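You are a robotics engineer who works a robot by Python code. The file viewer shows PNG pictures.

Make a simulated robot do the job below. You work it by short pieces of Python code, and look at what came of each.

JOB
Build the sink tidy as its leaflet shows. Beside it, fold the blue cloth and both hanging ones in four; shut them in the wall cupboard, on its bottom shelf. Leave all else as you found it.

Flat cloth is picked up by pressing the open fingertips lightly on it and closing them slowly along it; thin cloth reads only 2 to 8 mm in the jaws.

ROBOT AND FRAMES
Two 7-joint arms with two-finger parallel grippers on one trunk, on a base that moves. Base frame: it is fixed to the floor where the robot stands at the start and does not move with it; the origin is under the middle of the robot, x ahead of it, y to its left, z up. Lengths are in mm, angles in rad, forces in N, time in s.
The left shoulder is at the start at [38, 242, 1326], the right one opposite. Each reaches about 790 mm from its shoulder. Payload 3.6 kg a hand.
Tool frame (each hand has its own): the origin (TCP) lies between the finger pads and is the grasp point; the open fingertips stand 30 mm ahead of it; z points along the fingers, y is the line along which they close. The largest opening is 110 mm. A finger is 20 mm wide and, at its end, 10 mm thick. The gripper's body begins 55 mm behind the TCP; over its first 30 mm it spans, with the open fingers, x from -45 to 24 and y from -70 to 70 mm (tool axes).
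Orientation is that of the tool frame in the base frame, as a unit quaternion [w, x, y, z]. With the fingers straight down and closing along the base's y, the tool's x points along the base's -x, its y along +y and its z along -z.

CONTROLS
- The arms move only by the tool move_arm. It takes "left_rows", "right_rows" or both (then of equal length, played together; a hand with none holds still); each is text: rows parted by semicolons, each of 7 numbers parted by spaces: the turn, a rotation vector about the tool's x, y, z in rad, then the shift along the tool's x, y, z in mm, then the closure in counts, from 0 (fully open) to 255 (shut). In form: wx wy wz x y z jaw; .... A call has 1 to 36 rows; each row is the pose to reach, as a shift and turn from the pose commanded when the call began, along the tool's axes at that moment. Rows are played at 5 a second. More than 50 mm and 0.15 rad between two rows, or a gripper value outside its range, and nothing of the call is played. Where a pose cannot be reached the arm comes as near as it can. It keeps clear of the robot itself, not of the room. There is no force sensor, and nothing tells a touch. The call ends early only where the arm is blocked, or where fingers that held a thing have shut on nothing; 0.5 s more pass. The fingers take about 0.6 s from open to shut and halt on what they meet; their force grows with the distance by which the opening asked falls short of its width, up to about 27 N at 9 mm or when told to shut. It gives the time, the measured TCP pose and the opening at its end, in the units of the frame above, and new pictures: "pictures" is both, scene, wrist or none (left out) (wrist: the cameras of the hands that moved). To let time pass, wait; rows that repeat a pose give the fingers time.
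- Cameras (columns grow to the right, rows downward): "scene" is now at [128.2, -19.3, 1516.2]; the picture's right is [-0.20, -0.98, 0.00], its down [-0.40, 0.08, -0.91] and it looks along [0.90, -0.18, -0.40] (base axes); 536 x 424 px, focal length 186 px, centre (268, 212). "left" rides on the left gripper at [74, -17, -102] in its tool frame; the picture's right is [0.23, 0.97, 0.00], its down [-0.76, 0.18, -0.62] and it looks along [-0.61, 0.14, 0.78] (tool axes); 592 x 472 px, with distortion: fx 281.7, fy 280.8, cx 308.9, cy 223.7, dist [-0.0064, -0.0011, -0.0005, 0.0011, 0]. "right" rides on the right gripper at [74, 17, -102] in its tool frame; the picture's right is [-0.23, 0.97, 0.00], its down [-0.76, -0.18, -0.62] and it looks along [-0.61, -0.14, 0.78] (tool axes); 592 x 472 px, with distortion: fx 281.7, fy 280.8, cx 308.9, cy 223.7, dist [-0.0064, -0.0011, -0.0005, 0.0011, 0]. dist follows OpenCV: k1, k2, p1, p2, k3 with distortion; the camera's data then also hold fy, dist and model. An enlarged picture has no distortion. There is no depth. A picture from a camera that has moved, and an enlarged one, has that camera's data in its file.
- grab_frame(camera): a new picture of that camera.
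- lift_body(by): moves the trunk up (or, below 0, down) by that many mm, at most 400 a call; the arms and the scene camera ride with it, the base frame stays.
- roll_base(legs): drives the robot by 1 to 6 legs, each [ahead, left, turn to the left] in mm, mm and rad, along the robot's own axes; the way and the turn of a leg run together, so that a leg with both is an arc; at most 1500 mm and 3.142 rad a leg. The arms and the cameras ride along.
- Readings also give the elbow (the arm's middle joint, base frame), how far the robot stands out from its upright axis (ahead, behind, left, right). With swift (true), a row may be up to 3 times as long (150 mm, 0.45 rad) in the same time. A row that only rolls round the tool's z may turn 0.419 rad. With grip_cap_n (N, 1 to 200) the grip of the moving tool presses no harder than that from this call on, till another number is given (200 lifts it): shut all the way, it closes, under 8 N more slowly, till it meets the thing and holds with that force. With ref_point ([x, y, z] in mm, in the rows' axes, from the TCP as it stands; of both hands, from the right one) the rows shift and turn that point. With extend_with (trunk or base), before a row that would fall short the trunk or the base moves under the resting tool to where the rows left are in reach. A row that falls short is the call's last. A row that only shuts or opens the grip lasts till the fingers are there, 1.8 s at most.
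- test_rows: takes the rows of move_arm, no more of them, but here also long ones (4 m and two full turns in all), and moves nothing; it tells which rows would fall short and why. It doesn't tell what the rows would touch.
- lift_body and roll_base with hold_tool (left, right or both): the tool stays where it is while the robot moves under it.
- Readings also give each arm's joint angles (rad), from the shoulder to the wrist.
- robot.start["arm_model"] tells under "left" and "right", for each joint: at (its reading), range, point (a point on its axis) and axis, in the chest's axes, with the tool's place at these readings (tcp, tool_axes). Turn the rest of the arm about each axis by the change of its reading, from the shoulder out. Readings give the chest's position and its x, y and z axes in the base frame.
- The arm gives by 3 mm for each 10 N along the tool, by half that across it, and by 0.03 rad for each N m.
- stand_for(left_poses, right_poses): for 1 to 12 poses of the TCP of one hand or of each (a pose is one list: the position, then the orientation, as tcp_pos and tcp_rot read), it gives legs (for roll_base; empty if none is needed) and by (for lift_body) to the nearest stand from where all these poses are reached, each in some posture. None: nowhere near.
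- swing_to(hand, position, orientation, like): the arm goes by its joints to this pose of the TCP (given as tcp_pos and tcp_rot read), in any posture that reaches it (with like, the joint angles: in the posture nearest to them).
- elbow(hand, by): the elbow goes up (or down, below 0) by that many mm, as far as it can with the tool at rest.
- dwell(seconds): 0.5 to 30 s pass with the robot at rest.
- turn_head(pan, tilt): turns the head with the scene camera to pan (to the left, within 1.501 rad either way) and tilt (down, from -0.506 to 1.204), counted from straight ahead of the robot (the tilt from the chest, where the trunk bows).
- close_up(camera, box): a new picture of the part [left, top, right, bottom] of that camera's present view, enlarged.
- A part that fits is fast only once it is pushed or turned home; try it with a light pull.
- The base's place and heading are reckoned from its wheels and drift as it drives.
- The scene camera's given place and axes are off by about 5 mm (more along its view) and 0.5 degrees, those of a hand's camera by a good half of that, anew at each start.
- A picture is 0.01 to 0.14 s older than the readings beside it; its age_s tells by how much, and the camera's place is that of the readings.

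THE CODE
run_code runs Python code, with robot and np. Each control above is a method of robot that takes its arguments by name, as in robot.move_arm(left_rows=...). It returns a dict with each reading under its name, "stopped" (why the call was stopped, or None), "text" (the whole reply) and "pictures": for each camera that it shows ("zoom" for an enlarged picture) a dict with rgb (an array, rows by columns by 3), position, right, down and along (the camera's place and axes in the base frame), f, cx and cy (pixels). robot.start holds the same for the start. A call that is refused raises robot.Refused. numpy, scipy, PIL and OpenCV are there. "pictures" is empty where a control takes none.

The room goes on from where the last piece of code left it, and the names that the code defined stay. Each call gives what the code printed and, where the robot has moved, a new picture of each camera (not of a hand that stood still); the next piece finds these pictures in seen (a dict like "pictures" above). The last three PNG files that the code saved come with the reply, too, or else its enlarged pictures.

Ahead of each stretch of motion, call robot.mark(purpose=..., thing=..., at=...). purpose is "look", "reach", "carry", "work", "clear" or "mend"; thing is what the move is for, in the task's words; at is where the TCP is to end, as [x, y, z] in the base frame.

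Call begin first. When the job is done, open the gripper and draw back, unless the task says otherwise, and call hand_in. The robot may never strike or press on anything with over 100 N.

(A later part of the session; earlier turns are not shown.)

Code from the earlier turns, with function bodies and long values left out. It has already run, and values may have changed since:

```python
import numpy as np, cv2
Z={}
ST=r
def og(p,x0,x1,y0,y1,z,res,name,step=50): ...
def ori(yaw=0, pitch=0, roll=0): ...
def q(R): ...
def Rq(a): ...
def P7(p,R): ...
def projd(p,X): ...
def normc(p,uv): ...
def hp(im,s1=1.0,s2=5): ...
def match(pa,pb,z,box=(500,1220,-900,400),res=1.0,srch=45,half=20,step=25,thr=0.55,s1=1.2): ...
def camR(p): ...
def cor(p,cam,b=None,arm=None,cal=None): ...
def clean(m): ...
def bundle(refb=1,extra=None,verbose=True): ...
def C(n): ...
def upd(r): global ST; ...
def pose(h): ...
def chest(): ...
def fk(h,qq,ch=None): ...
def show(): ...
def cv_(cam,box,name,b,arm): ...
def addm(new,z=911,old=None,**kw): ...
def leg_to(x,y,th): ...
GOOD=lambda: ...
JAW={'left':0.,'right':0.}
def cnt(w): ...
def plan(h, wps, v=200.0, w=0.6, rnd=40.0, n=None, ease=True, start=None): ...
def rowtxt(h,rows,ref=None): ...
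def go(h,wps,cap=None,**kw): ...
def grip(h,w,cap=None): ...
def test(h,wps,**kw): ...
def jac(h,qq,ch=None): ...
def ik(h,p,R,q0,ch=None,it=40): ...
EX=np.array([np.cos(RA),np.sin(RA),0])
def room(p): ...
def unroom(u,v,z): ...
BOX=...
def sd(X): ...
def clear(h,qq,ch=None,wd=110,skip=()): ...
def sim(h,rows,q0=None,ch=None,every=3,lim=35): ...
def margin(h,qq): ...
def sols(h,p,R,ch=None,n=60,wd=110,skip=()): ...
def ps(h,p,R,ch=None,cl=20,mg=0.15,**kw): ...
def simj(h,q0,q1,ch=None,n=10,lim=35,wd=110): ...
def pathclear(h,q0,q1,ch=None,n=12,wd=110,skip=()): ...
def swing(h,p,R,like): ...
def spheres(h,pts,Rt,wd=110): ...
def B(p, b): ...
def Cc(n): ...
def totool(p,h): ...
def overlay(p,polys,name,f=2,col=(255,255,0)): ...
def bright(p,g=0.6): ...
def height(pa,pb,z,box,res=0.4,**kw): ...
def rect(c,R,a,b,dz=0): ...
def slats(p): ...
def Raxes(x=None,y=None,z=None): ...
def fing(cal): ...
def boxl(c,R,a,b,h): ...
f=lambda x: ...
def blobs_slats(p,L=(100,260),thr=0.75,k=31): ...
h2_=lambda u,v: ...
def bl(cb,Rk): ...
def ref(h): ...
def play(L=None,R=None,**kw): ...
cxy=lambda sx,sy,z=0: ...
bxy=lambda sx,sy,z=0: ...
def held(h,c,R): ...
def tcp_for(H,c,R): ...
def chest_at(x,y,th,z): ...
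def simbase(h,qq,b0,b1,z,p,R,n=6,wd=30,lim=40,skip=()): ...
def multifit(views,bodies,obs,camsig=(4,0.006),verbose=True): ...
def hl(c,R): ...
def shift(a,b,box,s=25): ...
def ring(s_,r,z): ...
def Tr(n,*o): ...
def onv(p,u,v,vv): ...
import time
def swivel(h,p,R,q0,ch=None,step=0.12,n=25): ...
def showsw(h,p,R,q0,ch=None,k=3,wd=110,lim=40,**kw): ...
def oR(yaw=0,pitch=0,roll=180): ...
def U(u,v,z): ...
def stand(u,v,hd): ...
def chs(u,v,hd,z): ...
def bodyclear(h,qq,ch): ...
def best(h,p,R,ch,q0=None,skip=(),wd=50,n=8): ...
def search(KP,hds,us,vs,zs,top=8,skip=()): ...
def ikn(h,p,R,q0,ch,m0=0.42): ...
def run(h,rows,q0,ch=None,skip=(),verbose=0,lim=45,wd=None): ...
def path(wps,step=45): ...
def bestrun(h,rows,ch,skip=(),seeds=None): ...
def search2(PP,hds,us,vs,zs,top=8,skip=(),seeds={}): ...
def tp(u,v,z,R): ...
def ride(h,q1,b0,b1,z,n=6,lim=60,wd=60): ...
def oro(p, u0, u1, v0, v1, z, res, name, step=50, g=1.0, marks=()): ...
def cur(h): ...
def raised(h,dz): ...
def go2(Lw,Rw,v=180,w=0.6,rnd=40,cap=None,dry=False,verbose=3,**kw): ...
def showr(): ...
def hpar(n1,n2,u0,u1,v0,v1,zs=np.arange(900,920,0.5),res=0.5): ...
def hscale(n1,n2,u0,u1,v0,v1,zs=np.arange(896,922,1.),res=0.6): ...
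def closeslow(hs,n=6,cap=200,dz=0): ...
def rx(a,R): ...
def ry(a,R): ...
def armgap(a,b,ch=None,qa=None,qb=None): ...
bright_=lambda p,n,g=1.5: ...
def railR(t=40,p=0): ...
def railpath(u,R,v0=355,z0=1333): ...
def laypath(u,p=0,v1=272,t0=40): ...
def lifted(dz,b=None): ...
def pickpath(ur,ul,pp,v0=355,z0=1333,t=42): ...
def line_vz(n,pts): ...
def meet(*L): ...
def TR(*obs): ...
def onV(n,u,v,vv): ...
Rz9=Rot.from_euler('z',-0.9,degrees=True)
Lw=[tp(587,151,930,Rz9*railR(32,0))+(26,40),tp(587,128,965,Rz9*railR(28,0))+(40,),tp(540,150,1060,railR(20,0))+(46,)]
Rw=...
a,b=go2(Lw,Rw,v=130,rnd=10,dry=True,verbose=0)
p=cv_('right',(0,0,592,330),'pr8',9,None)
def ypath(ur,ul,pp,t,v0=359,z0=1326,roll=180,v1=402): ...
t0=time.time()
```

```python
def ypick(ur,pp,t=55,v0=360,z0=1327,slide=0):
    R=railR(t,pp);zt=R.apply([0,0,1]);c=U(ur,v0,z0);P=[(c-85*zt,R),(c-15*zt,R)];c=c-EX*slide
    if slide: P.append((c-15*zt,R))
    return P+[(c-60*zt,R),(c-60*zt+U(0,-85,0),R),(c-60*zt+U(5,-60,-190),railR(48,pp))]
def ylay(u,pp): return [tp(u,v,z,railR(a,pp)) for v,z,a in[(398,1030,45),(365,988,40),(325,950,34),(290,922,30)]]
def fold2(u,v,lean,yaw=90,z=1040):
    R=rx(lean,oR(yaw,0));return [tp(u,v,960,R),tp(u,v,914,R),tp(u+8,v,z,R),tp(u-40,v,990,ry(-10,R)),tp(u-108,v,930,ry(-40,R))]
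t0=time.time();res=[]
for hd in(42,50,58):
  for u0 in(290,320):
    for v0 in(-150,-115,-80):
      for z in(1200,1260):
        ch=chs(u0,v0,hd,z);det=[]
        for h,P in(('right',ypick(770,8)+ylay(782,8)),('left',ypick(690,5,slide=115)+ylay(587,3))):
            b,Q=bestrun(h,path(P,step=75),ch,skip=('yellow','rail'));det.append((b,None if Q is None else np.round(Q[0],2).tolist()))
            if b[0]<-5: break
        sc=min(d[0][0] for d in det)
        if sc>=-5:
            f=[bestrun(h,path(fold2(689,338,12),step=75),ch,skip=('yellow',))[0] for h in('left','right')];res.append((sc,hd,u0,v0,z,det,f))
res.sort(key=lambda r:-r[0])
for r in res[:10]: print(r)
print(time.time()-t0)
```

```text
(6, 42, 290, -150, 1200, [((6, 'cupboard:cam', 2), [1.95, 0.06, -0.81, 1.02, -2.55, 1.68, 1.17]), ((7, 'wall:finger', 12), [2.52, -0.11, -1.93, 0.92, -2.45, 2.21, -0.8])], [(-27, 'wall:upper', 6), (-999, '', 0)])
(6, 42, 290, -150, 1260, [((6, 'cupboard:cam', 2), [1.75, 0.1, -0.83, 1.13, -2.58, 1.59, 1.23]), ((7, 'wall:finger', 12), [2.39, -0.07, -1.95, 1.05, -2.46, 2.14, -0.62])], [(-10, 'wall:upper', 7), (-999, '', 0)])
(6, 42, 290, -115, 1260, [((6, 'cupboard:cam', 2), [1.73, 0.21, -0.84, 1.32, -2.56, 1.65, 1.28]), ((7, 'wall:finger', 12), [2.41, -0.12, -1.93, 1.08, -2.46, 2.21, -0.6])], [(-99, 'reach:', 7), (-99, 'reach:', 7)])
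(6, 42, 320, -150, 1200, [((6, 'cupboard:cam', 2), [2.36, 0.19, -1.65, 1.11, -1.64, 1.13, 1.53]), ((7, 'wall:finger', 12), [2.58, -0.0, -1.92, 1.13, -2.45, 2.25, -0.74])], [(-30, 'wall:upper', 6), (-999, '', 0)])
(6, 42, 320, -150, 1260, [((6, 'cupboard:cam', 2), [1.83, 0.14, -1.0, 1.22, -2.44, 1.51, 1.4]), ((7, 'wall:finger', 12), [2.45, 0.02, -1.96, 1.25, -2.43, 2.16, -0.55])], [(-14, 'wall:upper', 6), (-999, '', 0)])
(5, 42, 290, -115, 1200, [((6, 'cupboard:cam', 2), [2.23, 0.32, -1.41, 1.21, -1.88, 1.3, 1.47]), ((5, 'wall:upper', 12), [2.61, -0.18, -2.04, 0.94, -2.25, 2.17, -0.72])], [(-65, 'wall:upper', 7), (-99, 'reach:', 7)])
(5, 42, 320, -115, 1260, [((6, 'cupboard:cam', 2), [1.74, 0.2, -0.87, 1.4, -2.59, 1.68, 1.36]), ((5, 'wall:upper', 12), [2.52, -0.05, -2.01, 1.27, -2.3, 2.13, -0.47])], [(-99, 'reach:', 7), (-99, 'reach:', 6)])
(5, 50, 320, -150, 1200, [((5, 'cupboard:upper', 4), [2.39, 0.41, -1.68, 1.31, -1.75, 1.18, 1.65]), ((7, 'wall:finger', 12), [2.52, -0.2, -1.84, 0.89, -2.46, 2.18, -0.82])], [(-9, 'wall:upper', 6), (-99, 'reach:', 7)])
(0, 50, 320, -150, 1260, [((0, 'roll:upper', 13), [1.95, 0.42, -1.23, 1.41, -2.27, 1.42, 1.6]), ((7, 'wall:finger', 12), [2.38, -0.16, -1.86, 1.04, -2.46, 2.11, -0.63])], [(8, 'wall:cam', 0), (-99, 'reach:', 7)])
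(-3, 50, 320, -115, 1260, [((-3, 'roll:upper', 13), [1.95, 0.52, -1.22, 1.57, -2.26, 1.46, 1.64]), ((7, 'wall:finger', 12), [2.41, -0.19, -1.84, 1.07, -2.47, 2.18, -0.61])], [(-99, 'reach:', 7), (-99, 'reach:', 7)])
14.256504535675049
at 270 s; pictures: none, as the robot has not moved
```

```python
_clear0=clear
def clear(h,qq,ch=None,wd=110,skip=()):
    pts,Rt,_=jac(h,qq,ch);S,N=spheres(h,pts,Rt,wd);o={};fin=np.array(N)=='finger'
    for k,d in sd(S[:,:3]).items():
        if k in skip: continue
        d=d-S[:,3]
        if k=='counter' or k+':finger' in skip: d=np.where(fin,99,d)
        i=d.argmin();o[k]=(round(d[i]),N[i])
    return o
def fold2(u,v,lean,yaw=90,z=1040,tl=-32):
    R=rx(lean,oR(yaw,0));return [tp(u,v,960,R),tp(u,v,914,R),tp(u+8,v,z,R),tp(u-40,v,990,ry(-10,R)),tp(u-108,v,930,ry(tl,R))]
t0=time.time();res=[];SK_=('yellow','rail:finger','wall:finger')
for hd in(44,48,52):
  for u0 in(295,322):
    for v0 in(-185,-165,-145):
      for z in(1230,1290):
        ch=chs(u0,v0,hd,z);det=[]
        for h,P in(('right',ypick(738,12)+ylay(775,10)),('left',ypick(690,10,slide=150)+ylay(580,5))):
            b,Q=bestrun(h,path(P,step=75),ch,skip=SK_);det.append((b,None if Q is None else np.round(Q[0],2).tolist()))
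            if b[0]<5: break
        sc=min(d[0][0] for d in det)
        if sc>=5:
            f=[bestrun('left',path(fold2(682,338,16,yaw),step=75),ch,skip=SK_)[0] for yaw in(90,-90)];res.append((sc,hd,u0,v0,z,det,f))
res.sort(key=lambda r:-r[0])
for r in res[:12]: print(r)
print(time.time()-t0)
```

```text
(28, 52, 295, -185, 1290, [((28, 'cupboard:upper', 4), [1.78, 0.31, -1.11, 1.36, -2.56, 1.52, 1.59]), ((28, 'rail:upper', 12), [2.27, -0.18, -1.93, 0.96, -2.35, 1.82, -0.52])], [(-999, '', 0), (-999, '', 0)])
(14, 52, 295, -185, 1230, [((25, 'roll:upper', 13), [2.18, 0.34, -1.48, 1.29, -2.12, 1.32, 1.71]), ((14, 'rail:upper', 12), [2.36, -0.19, -1.78, 0.84, -2.47, 1.97, -0.73])], [(-999, '', 0), (-999, '', 0)])
(11, 52, 295, -165, 1290, [((27, 'cupboard:upper', 4), [1.78, 0.37, -1.11, 1.46, -2.56, 1.55, 1.62]), ((11, 'rail:upper', 12), [2.26, -0.18, -1.85, 1.0, -2.45, 1.91, -0.53])], [(-999, '', 0), (-999, '', 0)])
(7, 52, 322, -185, 1290, [((7, 'cupboard:upper', 4), [1.89, 0.32, -1.28, 1.41, -2.45, 1.44, 1.75]), ((17, 'rail:upper', 12), [2.27, -0.06, -1.85, 1.15, -2.47, 1.92, -0.5])], [(-999, '', 0), (-999, '', 0)])
16.062527179718018
at 270 s; pictures: none, as the robot has not moved
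```

```python
RF=Rz9*oR(90,0)
Lw=[(U(520,190,1250),railR(35,3),46),(U(625,250,1390),railR(52,8),46)]
Rw=[tp(715,175,990,rx(5,oR(50,2)))+(62,),tp(690,192,962,RF)+(62,)]
a,b=go2(Lw,Rw,v=200,w=0.7,dry=True,verbose=4);Qa,Qb=armgap(a,b)
PR=path([tp(690,192,962,RF),tp(690,192,913,RF),tp(697,188,1040,RF),tp(650,188,988,ry(-10,RF)),tp(581,188,930,ry(-40,RF)),tp(535,188,960,ry(-36,RF)),tp(600,170,1080,ry(-10,RF))]);print(run('right',PR,Qb[-1],verbose=3)[0])
_=armgap([a[-1]]*len(PR),PR,qa=Qa[-1],qb=Qb[-1])
```

```text
l 0 [ 501.  161. 1096.] el [ 275.  268. 1328.] [1.9, 0.22, -1.76, 1.91, -2.31, 1.97, 0.13] {'rail': (20, 'upper')}
l 4 [ 517.  185. 1224.] el [ 263.  232. 1421.] [2.21, 0.17, -1.75, 1.8, -2.25, 2.1, -0.09] {}
l 8 [ 587.  228. 1339.] el [ 290.  178. 1457.] [2.36, -0.0, -1.79, 1.35, -2.36, 2.13, -0.46] {}
l 11 [ 625.  250. 1390.] el [ 317.  148. 1454.] [2.37, -0.13, -1.79, 1.04, -2.44, 2.08, -0.65] {'lim': (44, '')}
(20, 'rail:upper', 0)
r 0 [ 731.  152. 1047.] el [ 782. -180. 1267.] [1.7, 0.6, -1.73, 1.63, -2.15, 1.42, 1.2] {}
r 4 [ 716.  169. 1024.] el [ 761. -137. 1269.] [1.71, 0.45, -1.81, 1.42, -1.98, 1.47, 0.63] {}
r 8 [ 699.  185. 1002.] el [ 736. -101. 1263.] [1.7, 0.31, -1.87, 1.25, -1.89, 1.5, 0.06] {}
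r 11 [690. 192. 992.] el [ 723.  -85. 1260.] [1.69, 0.24, -1.91, 1.17, -1.86, 1.52, -0.21] {}
(85, 'roll:fore', 0)
[61, 56, 58, 70, 89, 107, 106, 98, 100, 111, 123, 128] (56, 'cam', 'fore')
r 0 [690. 192. 992.] el [ 723.  -85. 1260.] [1.69, 0.24, -1.91, 1.17, -1.86, 1.52, -0.21] {}
r 3 [692. 191. 985.] el [ 723.  -86. 1256.] [1.67, 0.24, -1.91, 1.16, -1.86, 1.51, -0.21] {}
r 6 [ 671.  188. 1044.] el [ 720.  -86. 1300.] [1.82, 0.23, -1.92, 1.31, -1.89, 1.6, -0.1] {}
r 9 [589. 188. 975.] el [ 642.  -22. 1273.] [1.75, -0.1, -2.1, 1.38, -2.28, 1.73, 0.33] {}
r 12 [517. 188. 984.] el [ 593.   -0. 1254.] [1.68, -0.26, -2.01, 1.34, -2.5, 2.03, 0.3] {'lim': (18, '')}
r 15 [ 575.  174. 1078.] el [ 692.  -58. 1288.] [1.76, 0.11, -1.69, 1.54, -2.36, 2.04, 0.07] {}
r 16 [ 595.  170. 1110.] el [ 712.  -77. 1298.] [1.78, 0.2, -1.62, 1.53, -2.27, 2.04, -0.03] {}
(18, 'lim:', 12)
[128, 150, 172, 135, 99, 68, 74, 95, 107, 122, 135, 133, 128, 112, 91, 59, 23] (23, 'body', 'fore')
at 270 s; pictures: none, as the robot has not moved
```

```python
robot.mark(purpose='reach',thing='pink cloth',at=U(690,192,943).tolist())
play(L=a,R=b);showr()
p=cv_('right',(0,0,592,330),'pr9',9,None);im=oro(Cc('pr9'),500,900,60,350,914,0.5,'a',g=1.6)
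p=cv_('scene',(220,210,350,330),'p9',9,None);bright_(p,'b');im=oro(Cc('p9'),500,900,60,350,915,0.5,'c',g=1.6)
```

```text
left [ 625.1  249.6 1390.5] d [ 0.  -0.4  0.5] w 44.2 el [ 314.  137. 1464.] [2.42, -0.15, -1.89, 1.03, -2.29, 1.99, -0.6]
right [688.1 191.4 991.8] d [-2.  -0.5 -0.2] w 62.3 el [ 724.  -86. 1259.] [1.69, 0.24, -1.9, 1.18, -1.86, 1.53, -0.21]
at 273 s; pictures: scene, right, left, a.png, b.png, c.png
```

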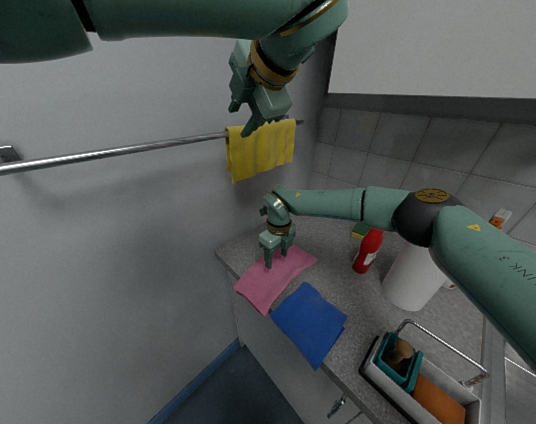

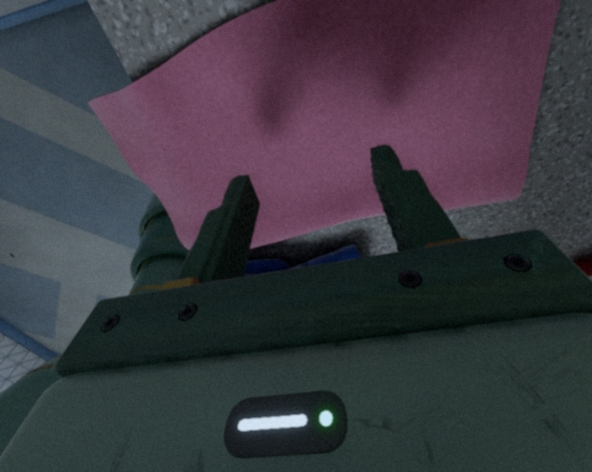

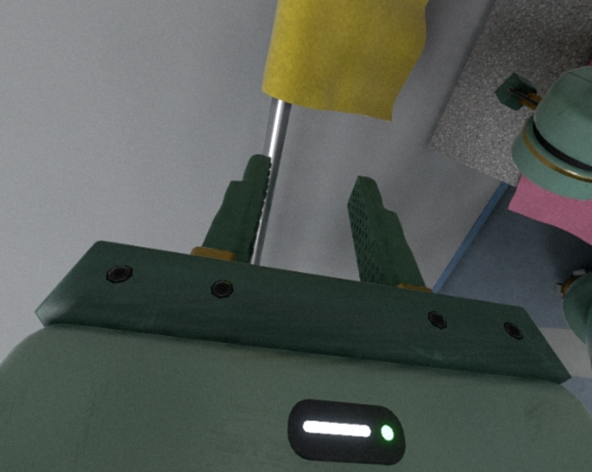

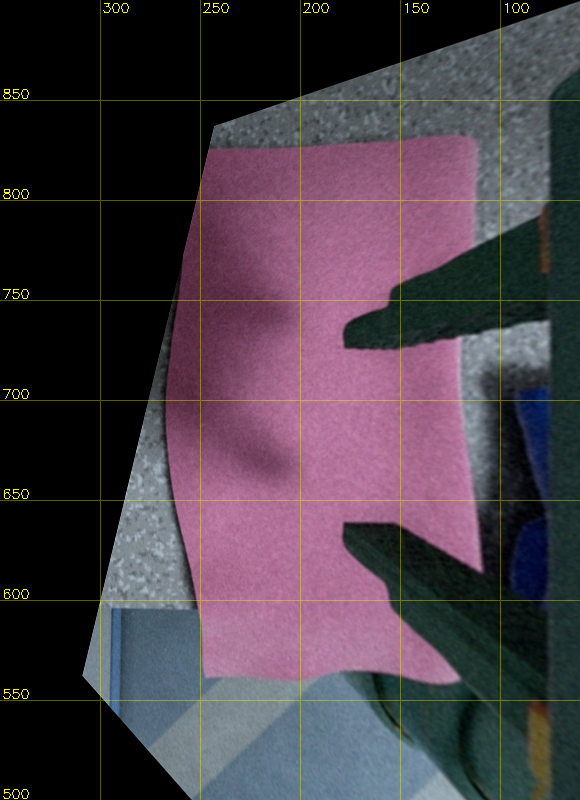

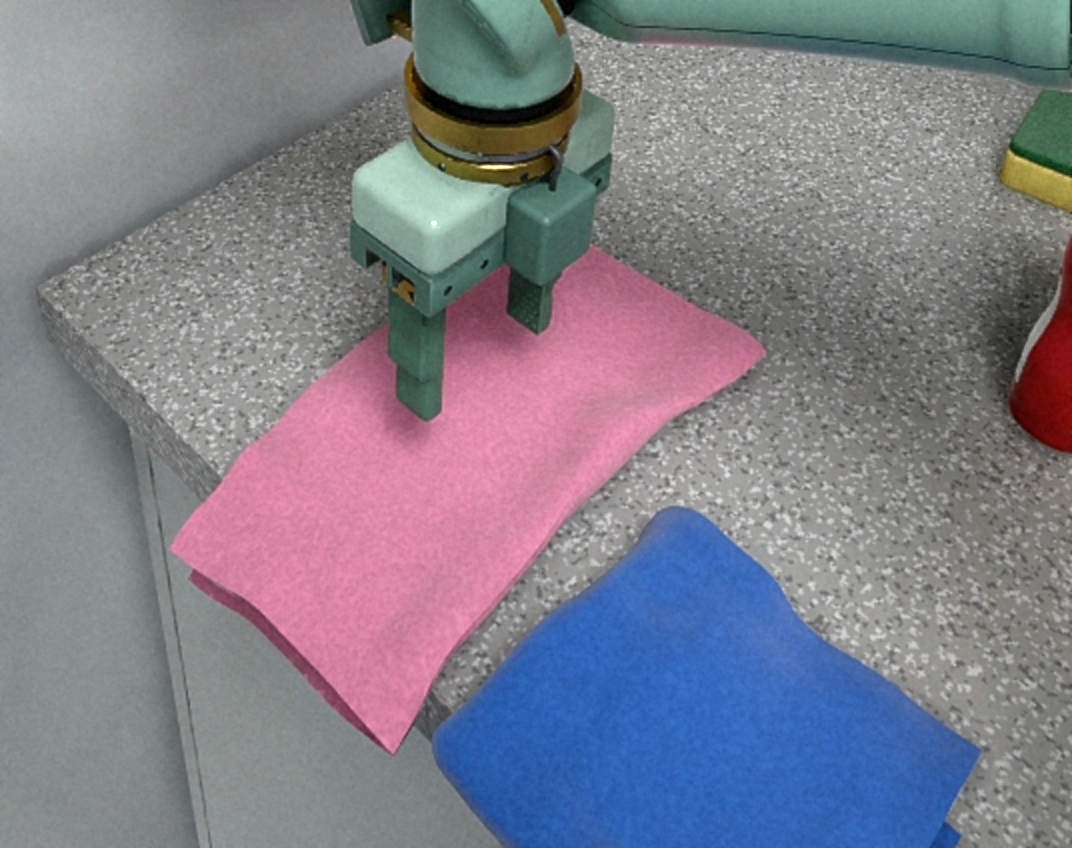

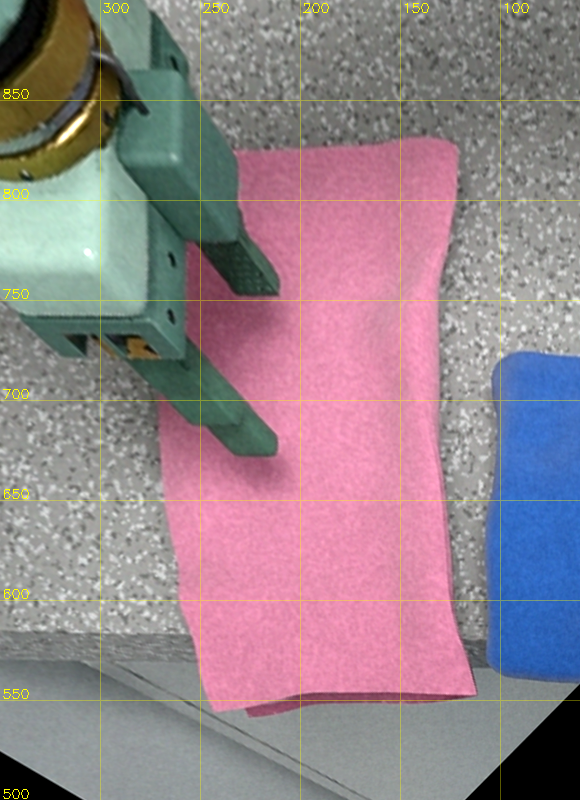

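```python
go('right',[tp(695.5,196.5,928,RF)+(None,100),tp(695.5,196.5,910,RF)+(None,45)],rnd=10);showr()
closeslow(['right'],n=7);showr()
p=cv_('scene',(220,210,350,330),'p10',9,None);bright_(p,'a');im=oro(Cc('p10'),500,900,60,350,915,0.5,'b',g=1.6)
p=cv_('right',(0,0,592,330),'pr10',9,None);im=oro(Cc('pr10'),500,900,60,350,913,0.5,'c',g=1.6)
```

```text
off right [-1.4 -0.8  3.6] 0.005
left [ 624.3  248.8 1390.6] d [-0.8 -1.1  0.6] w 44.2 el [ 314.  138. 1464.] [2.42, -0.14, -1.89, 1.04, -2.29, 1.99, -0.59]
right [694.1 195.6 943.6] d [-1.4 -0.8  3.6] w 62.3 el [ 713.  -77. 1227.] [1.59, 0.2, -1.91, 1.06, -1.87, 1.46, -0.24]
off right [-1.  -0.2  4.1] 0.005
left [ 624.7  249.3 1390.2] d [-0.4 -0.6  0.2] w 44.2 el [ 314.  138. 1464.] [2.42, -0.14, -1.89, 1.04, -2.29, 1.99, -0.59]
right [694.5 196.2 944.1] d [-1.  -0.2  4.1] w 10.8 el [ 713.  -77. 1227.] [1.59, 0.2, -1.91, 1.05, -1.87, 1.46, -0.24]
at 277 s; pictures: scene, right, a.png, b.png, c.png
```

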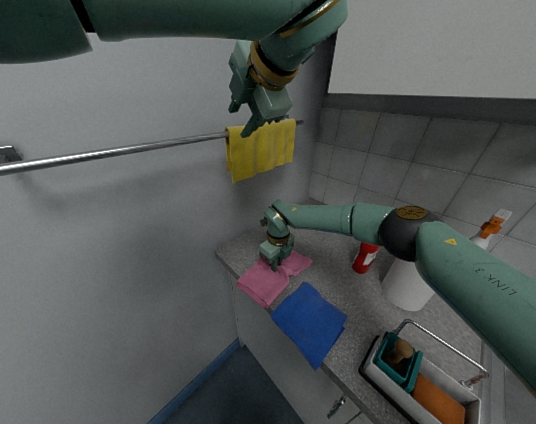

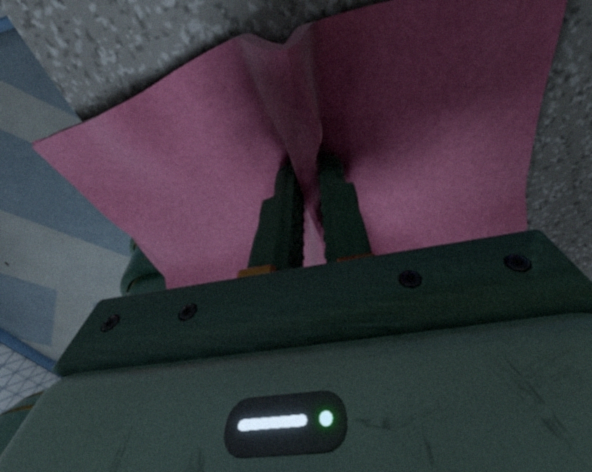

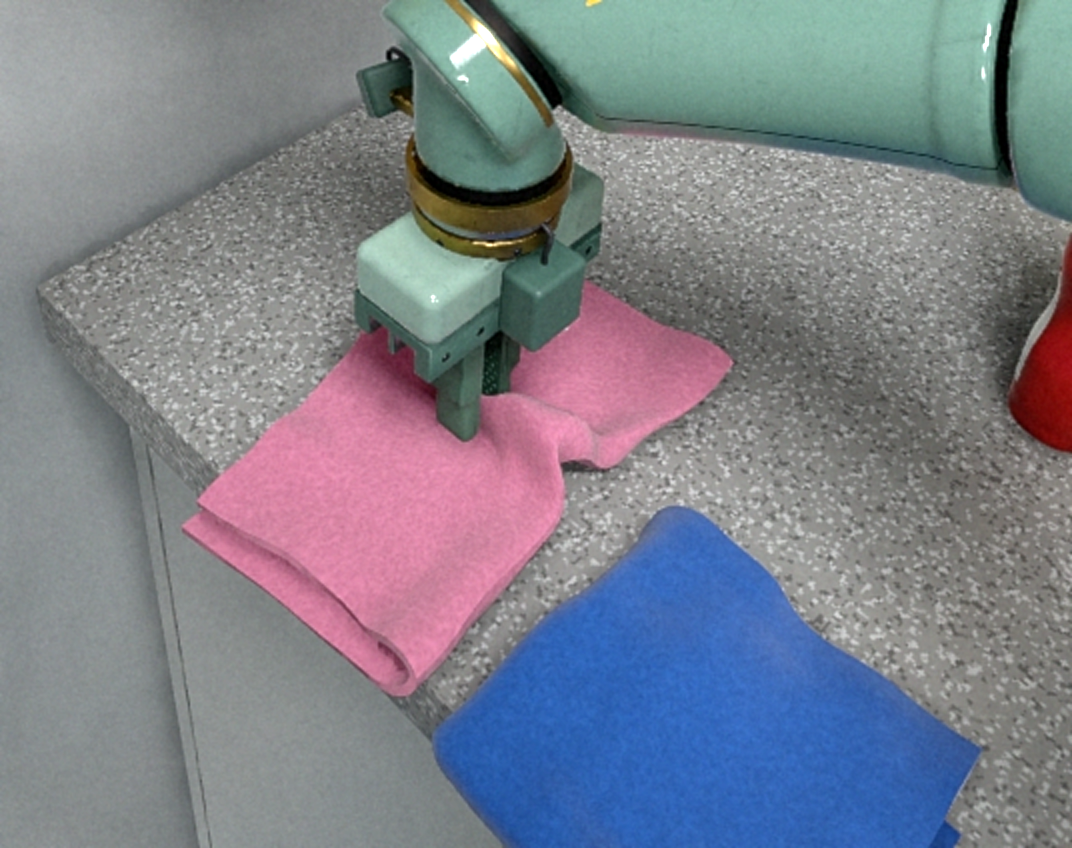

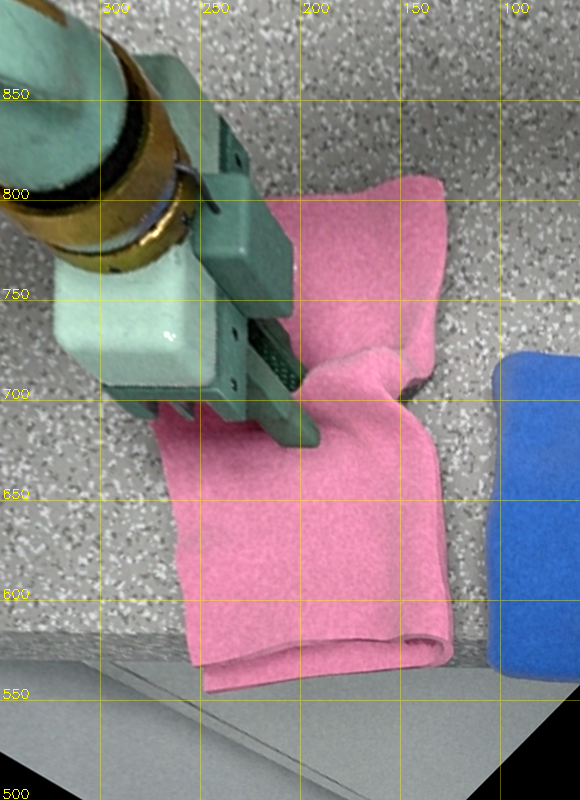

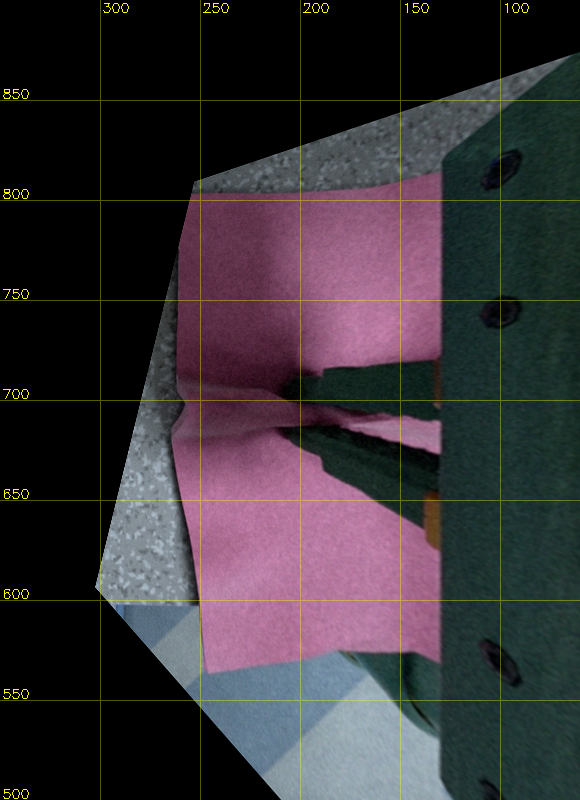

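```python
prof=[(690,1024,0),(652,995,-10),(614,962,-24),(590,938,-34),(579,928,-40)]
b=plan('right',[tp(702,192,1054,RF)],start=(*ref('right'),JAW['right']),v=110)
b+=plan('right',[tp(u,191,z,ry(a_,RF)) for u,z,a_ in prof],start=b[-1],v=100,rnd=15)
print(run('right',b,ST['right_joint angles'])[0]);r=robot.test_rows(right_rows=rowtxt('right',b,ref('right')));print(r['text'])
robot.mark(purpose='work',thing='pink cloth',at=U(560,191,951).tolist())
play(R=b);showr()
p=cv_('scene',(210,220,350,340),'p11',9,None);bright_(p,'a')
p=cv_('right',(100,0,500,300),'pr11',9,None);bright_(p,'b')
```

```text
(22, 'lim:', 20)
every row is in reach
left [ 624.9  249.7 1390.2] d [-0.1 -0.3  0.2] w 44.2 el [ 314.  138. 1464.] [2.42, -0.14, -1.89, 1.04, -2.29, 1.99, -0.59]
right [557.5 191.  951.9] d [-2.2  0.2  0.9] w 8.6 el [ 588.    2. 1256.] [1.71, -0.29, -2.21, 1.28, -2.34, 1.82, 0.39]
at 282 s; pictures: scene, right, a.png, b.png
```

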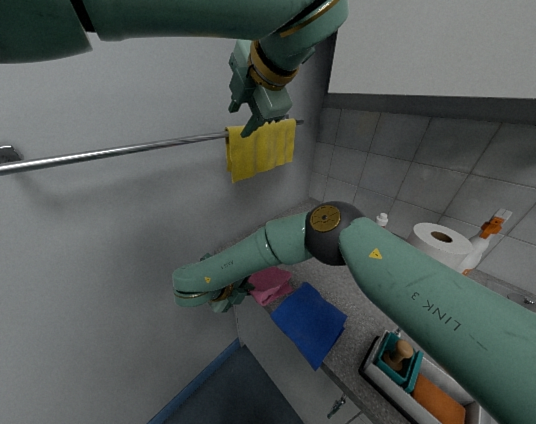

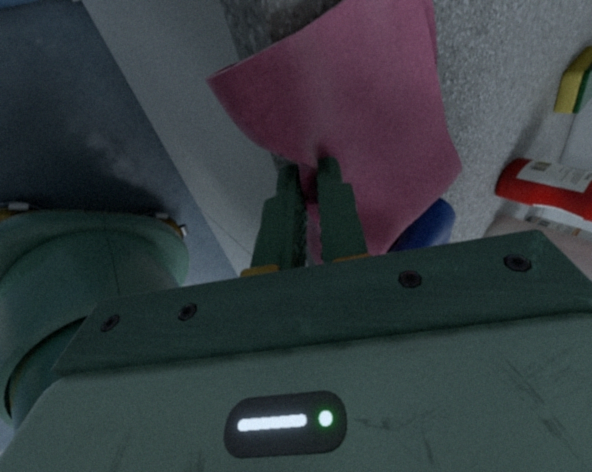

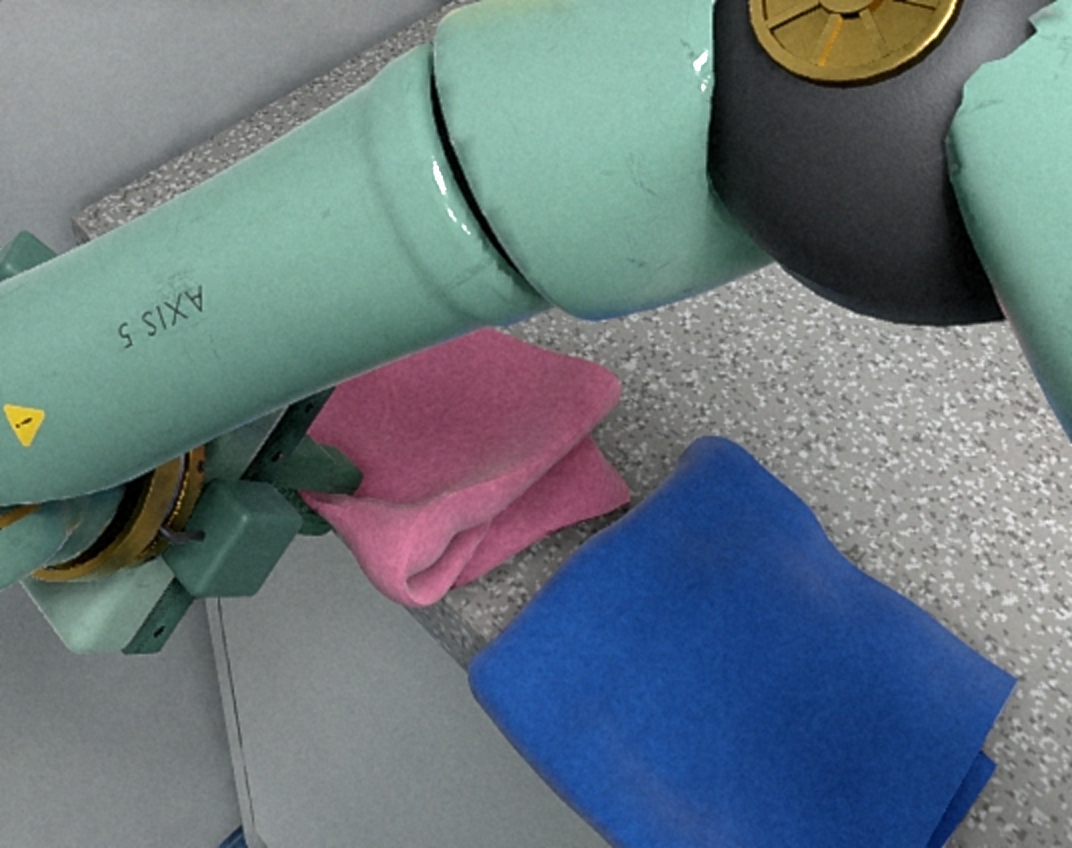

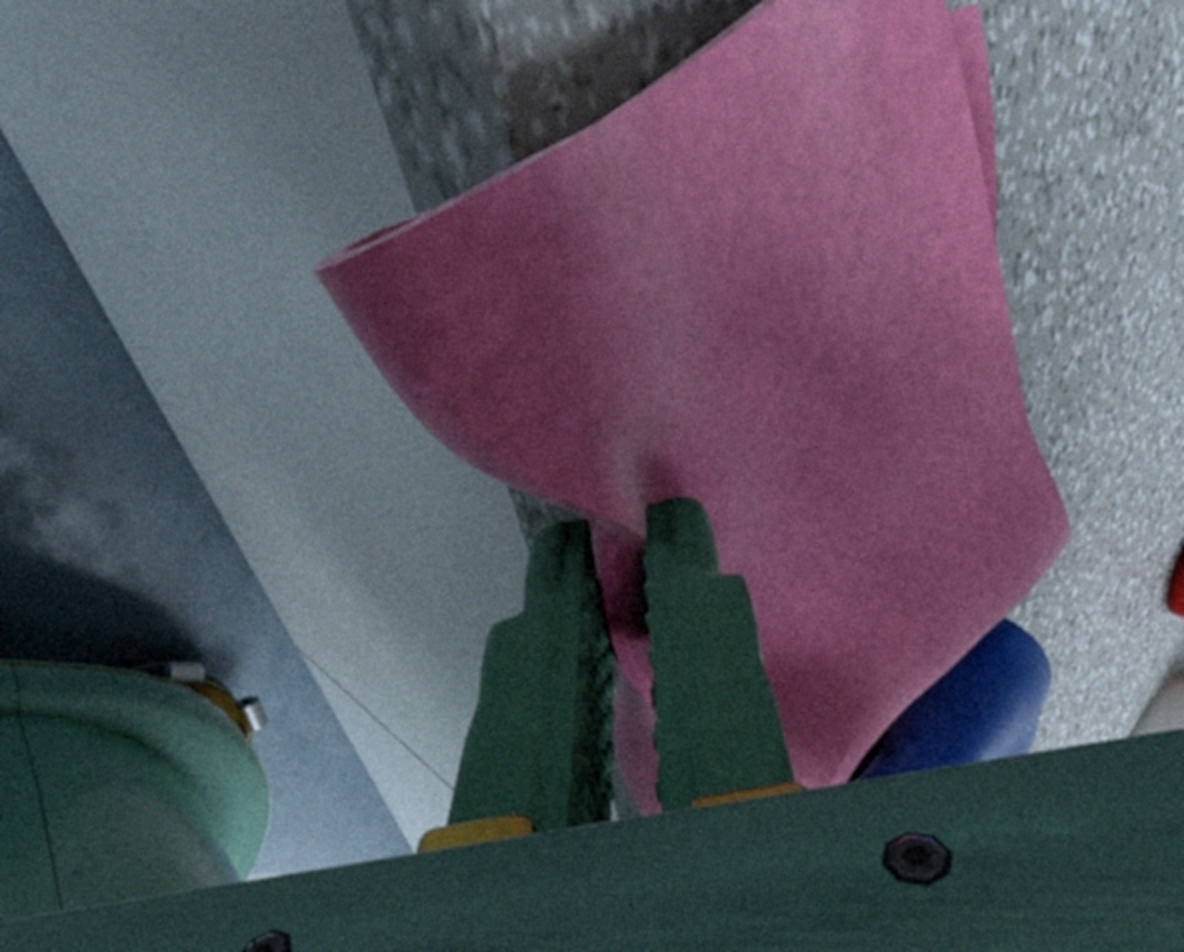

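```python
Rw=[tp(576,191,929,ry(-40,RF))+(42,30),tp(535,188,958,ry(-34,RF))+(50,),tp(560,150,1020,ry(-18,RF))+(50,),tp(660,90,1070,RF)+(50,)]
b=plan('right',Rw,start=(*ref('right'),JAW['right']),v=160,w=0.7,rnd=20);print(run('right',b,ST['right_joint angles'])[0]);_=armgap([(*ref('left'),150)]*len(b),b)
robot.mark(purpose='clear',thing='pink cloth',at=U(660,90,1100).tolist())
play(R=b);showr()
p=cv_('scene',(215,230,325,330),'p12',9,None);bright_(p,'a');im=oro(Cc('p12'),500,760,60,330,920,0.35,'b',g=1.6)
p=cv_('left',(440,120,592,280),'pl12',9,None);bright_(p,'c',1.2)
```

```text
(16, 'lim:', 0)
[136, 142, 137, 129, 119, 104, 89, 75, 60, 55, 55, 57] (55, 'body', 'fore')
left [ 624.9  249.9 1390.3] d [-0.1 -0.1  0.3] w 44.2 el [ 314.  138. 1464.] [2.43, -0.14, -1.89, 1.04, -2.29, 1.99, -0.6]
right [ 659.5   89.4 1100.7] d [-0.5 -0.5  0.7] w 49.7 el [ 773. -176. 1323.] [1.92, 0.57, -1.8, 1.79, -1.9, 1.73, -0.01]
at 284 s; pictures: scene, right, a.png, b.png, c.png
```

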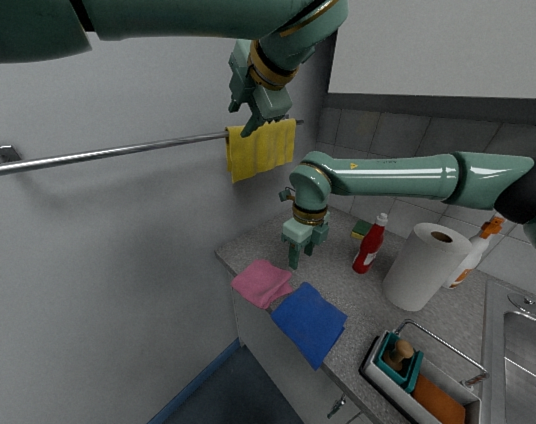

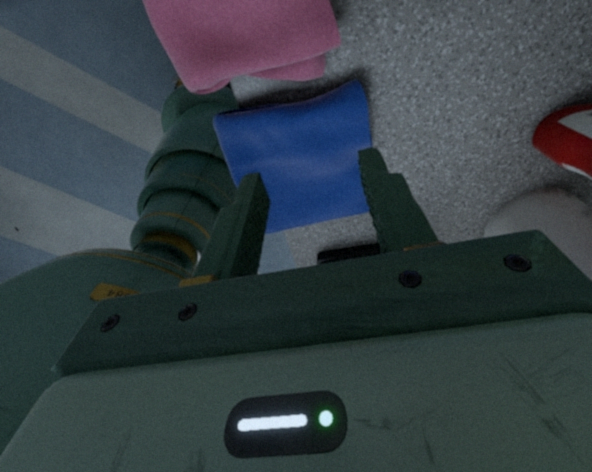

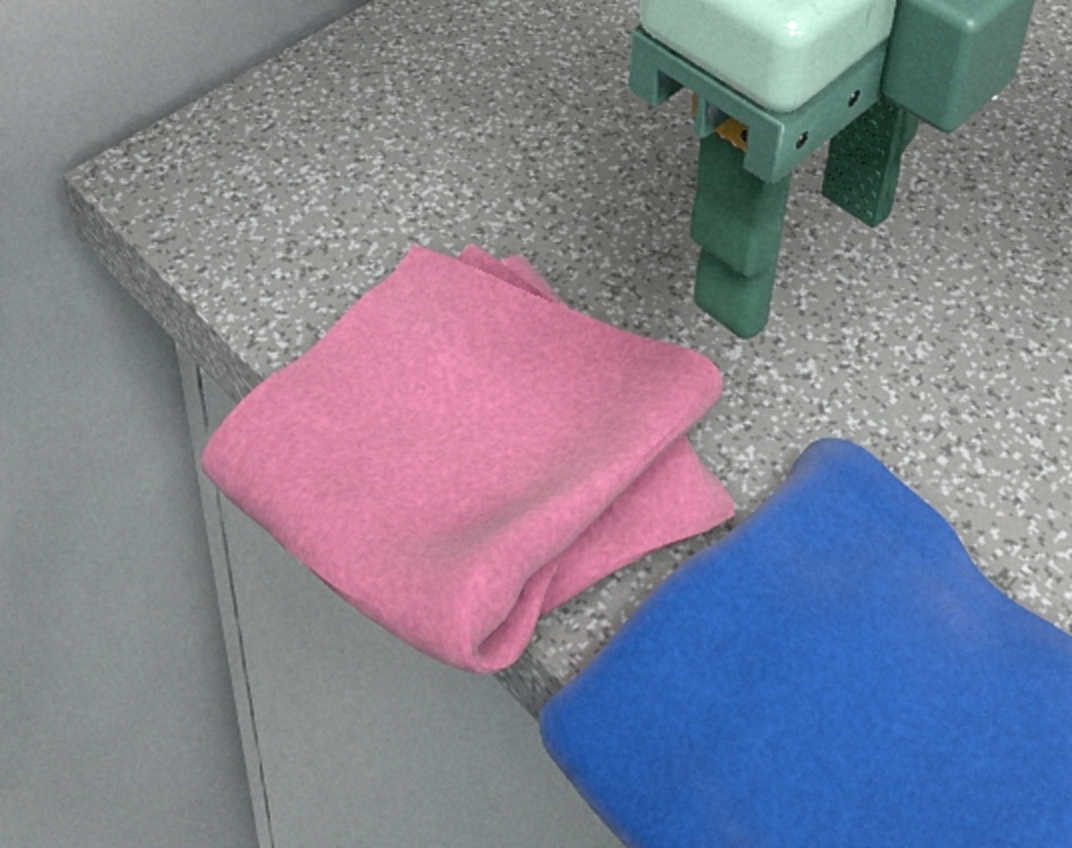

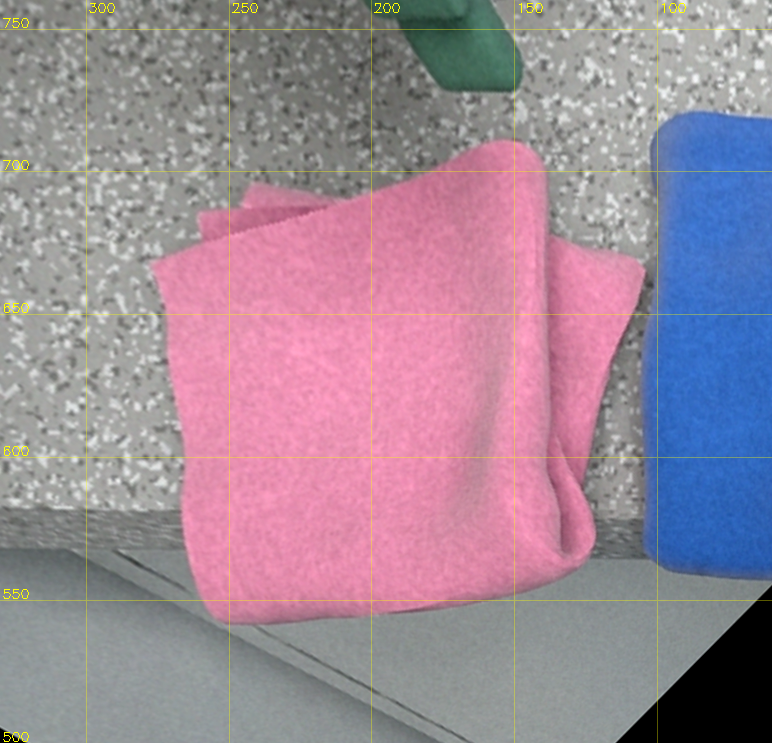

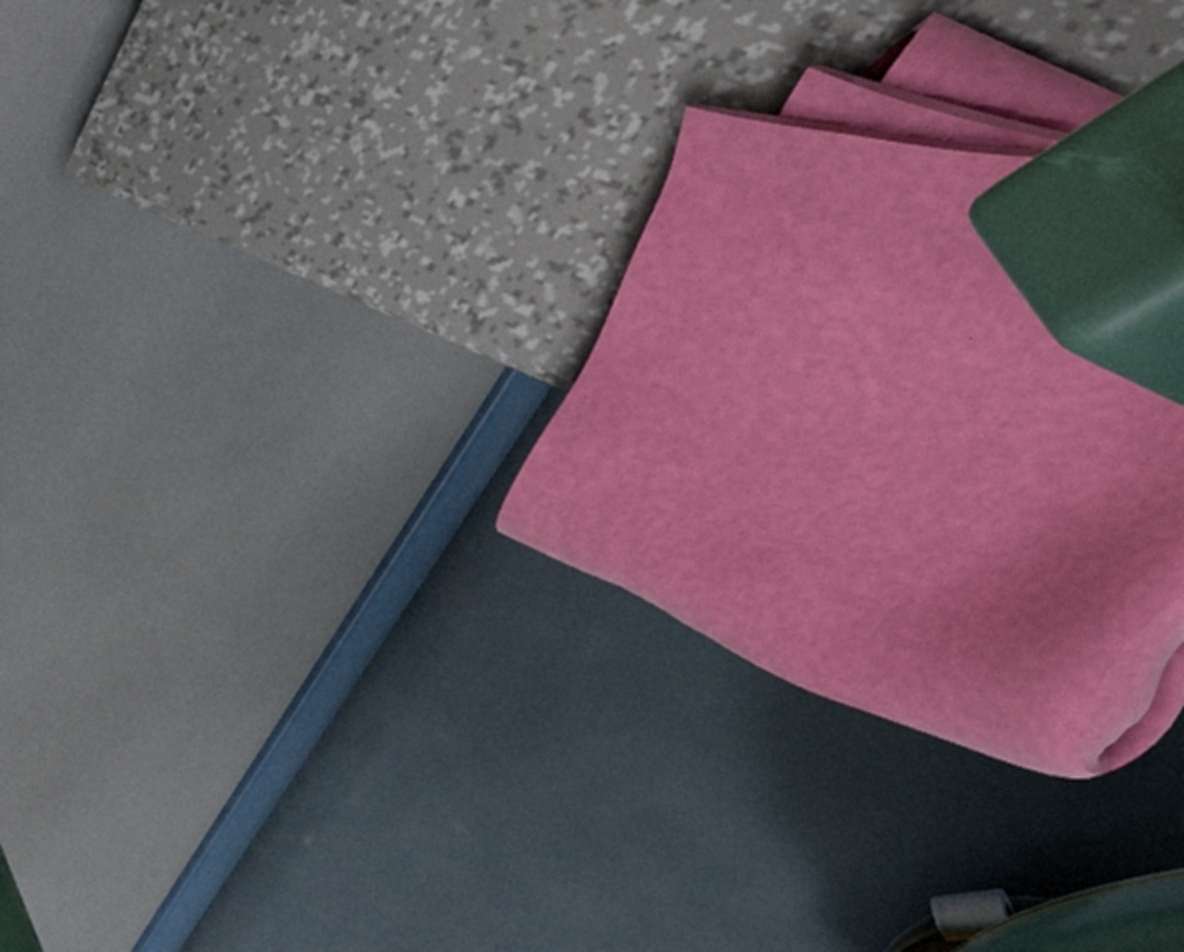

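```python
RM=oR(3,0)
Rw=[tp(678,150,965,RM)+(50,)]
b=plan('right',Rw,start=(*ref('right'),JAW['right']),v=160,w=0.7);print(run('right',b,ST['right_joint angles'])[0])
cv_('right',(120,0,400,200),'pr12',9,None)
robot.mark(purpose='mend',thing='pink cloth',at=U(678,150,947).tolist())
play(R=b);showr()
p=cv_('right',(100,40,480,300),'pr13',9,None);bright_(p,'a');im=oro(Cc('pr13'),520,760,60,330,918,0.35,'b',g=1.6);bright_(Z['pr12'],'c')
```

```text
(66, 'cupboard:upper', 0)
left [ 625.   249.8 1390.3] d [ 0.  -0.2  0.3] w 44.2 el [ 314.  138. 1464.] [2.43, -0.14, -1.89, 1.04, -2.29, 1.99, -0.6]
right [676.4 149.6 995.1] d [-1.6 -0.2  0.1] w 49.7 el [ 753. -125. 1236.] [1.59, 0.4, -1.71, 1.45, -2.12, 1.68, 1.38]
at 287 s; pictures: scene, right, a.png, b.png, c.png
```

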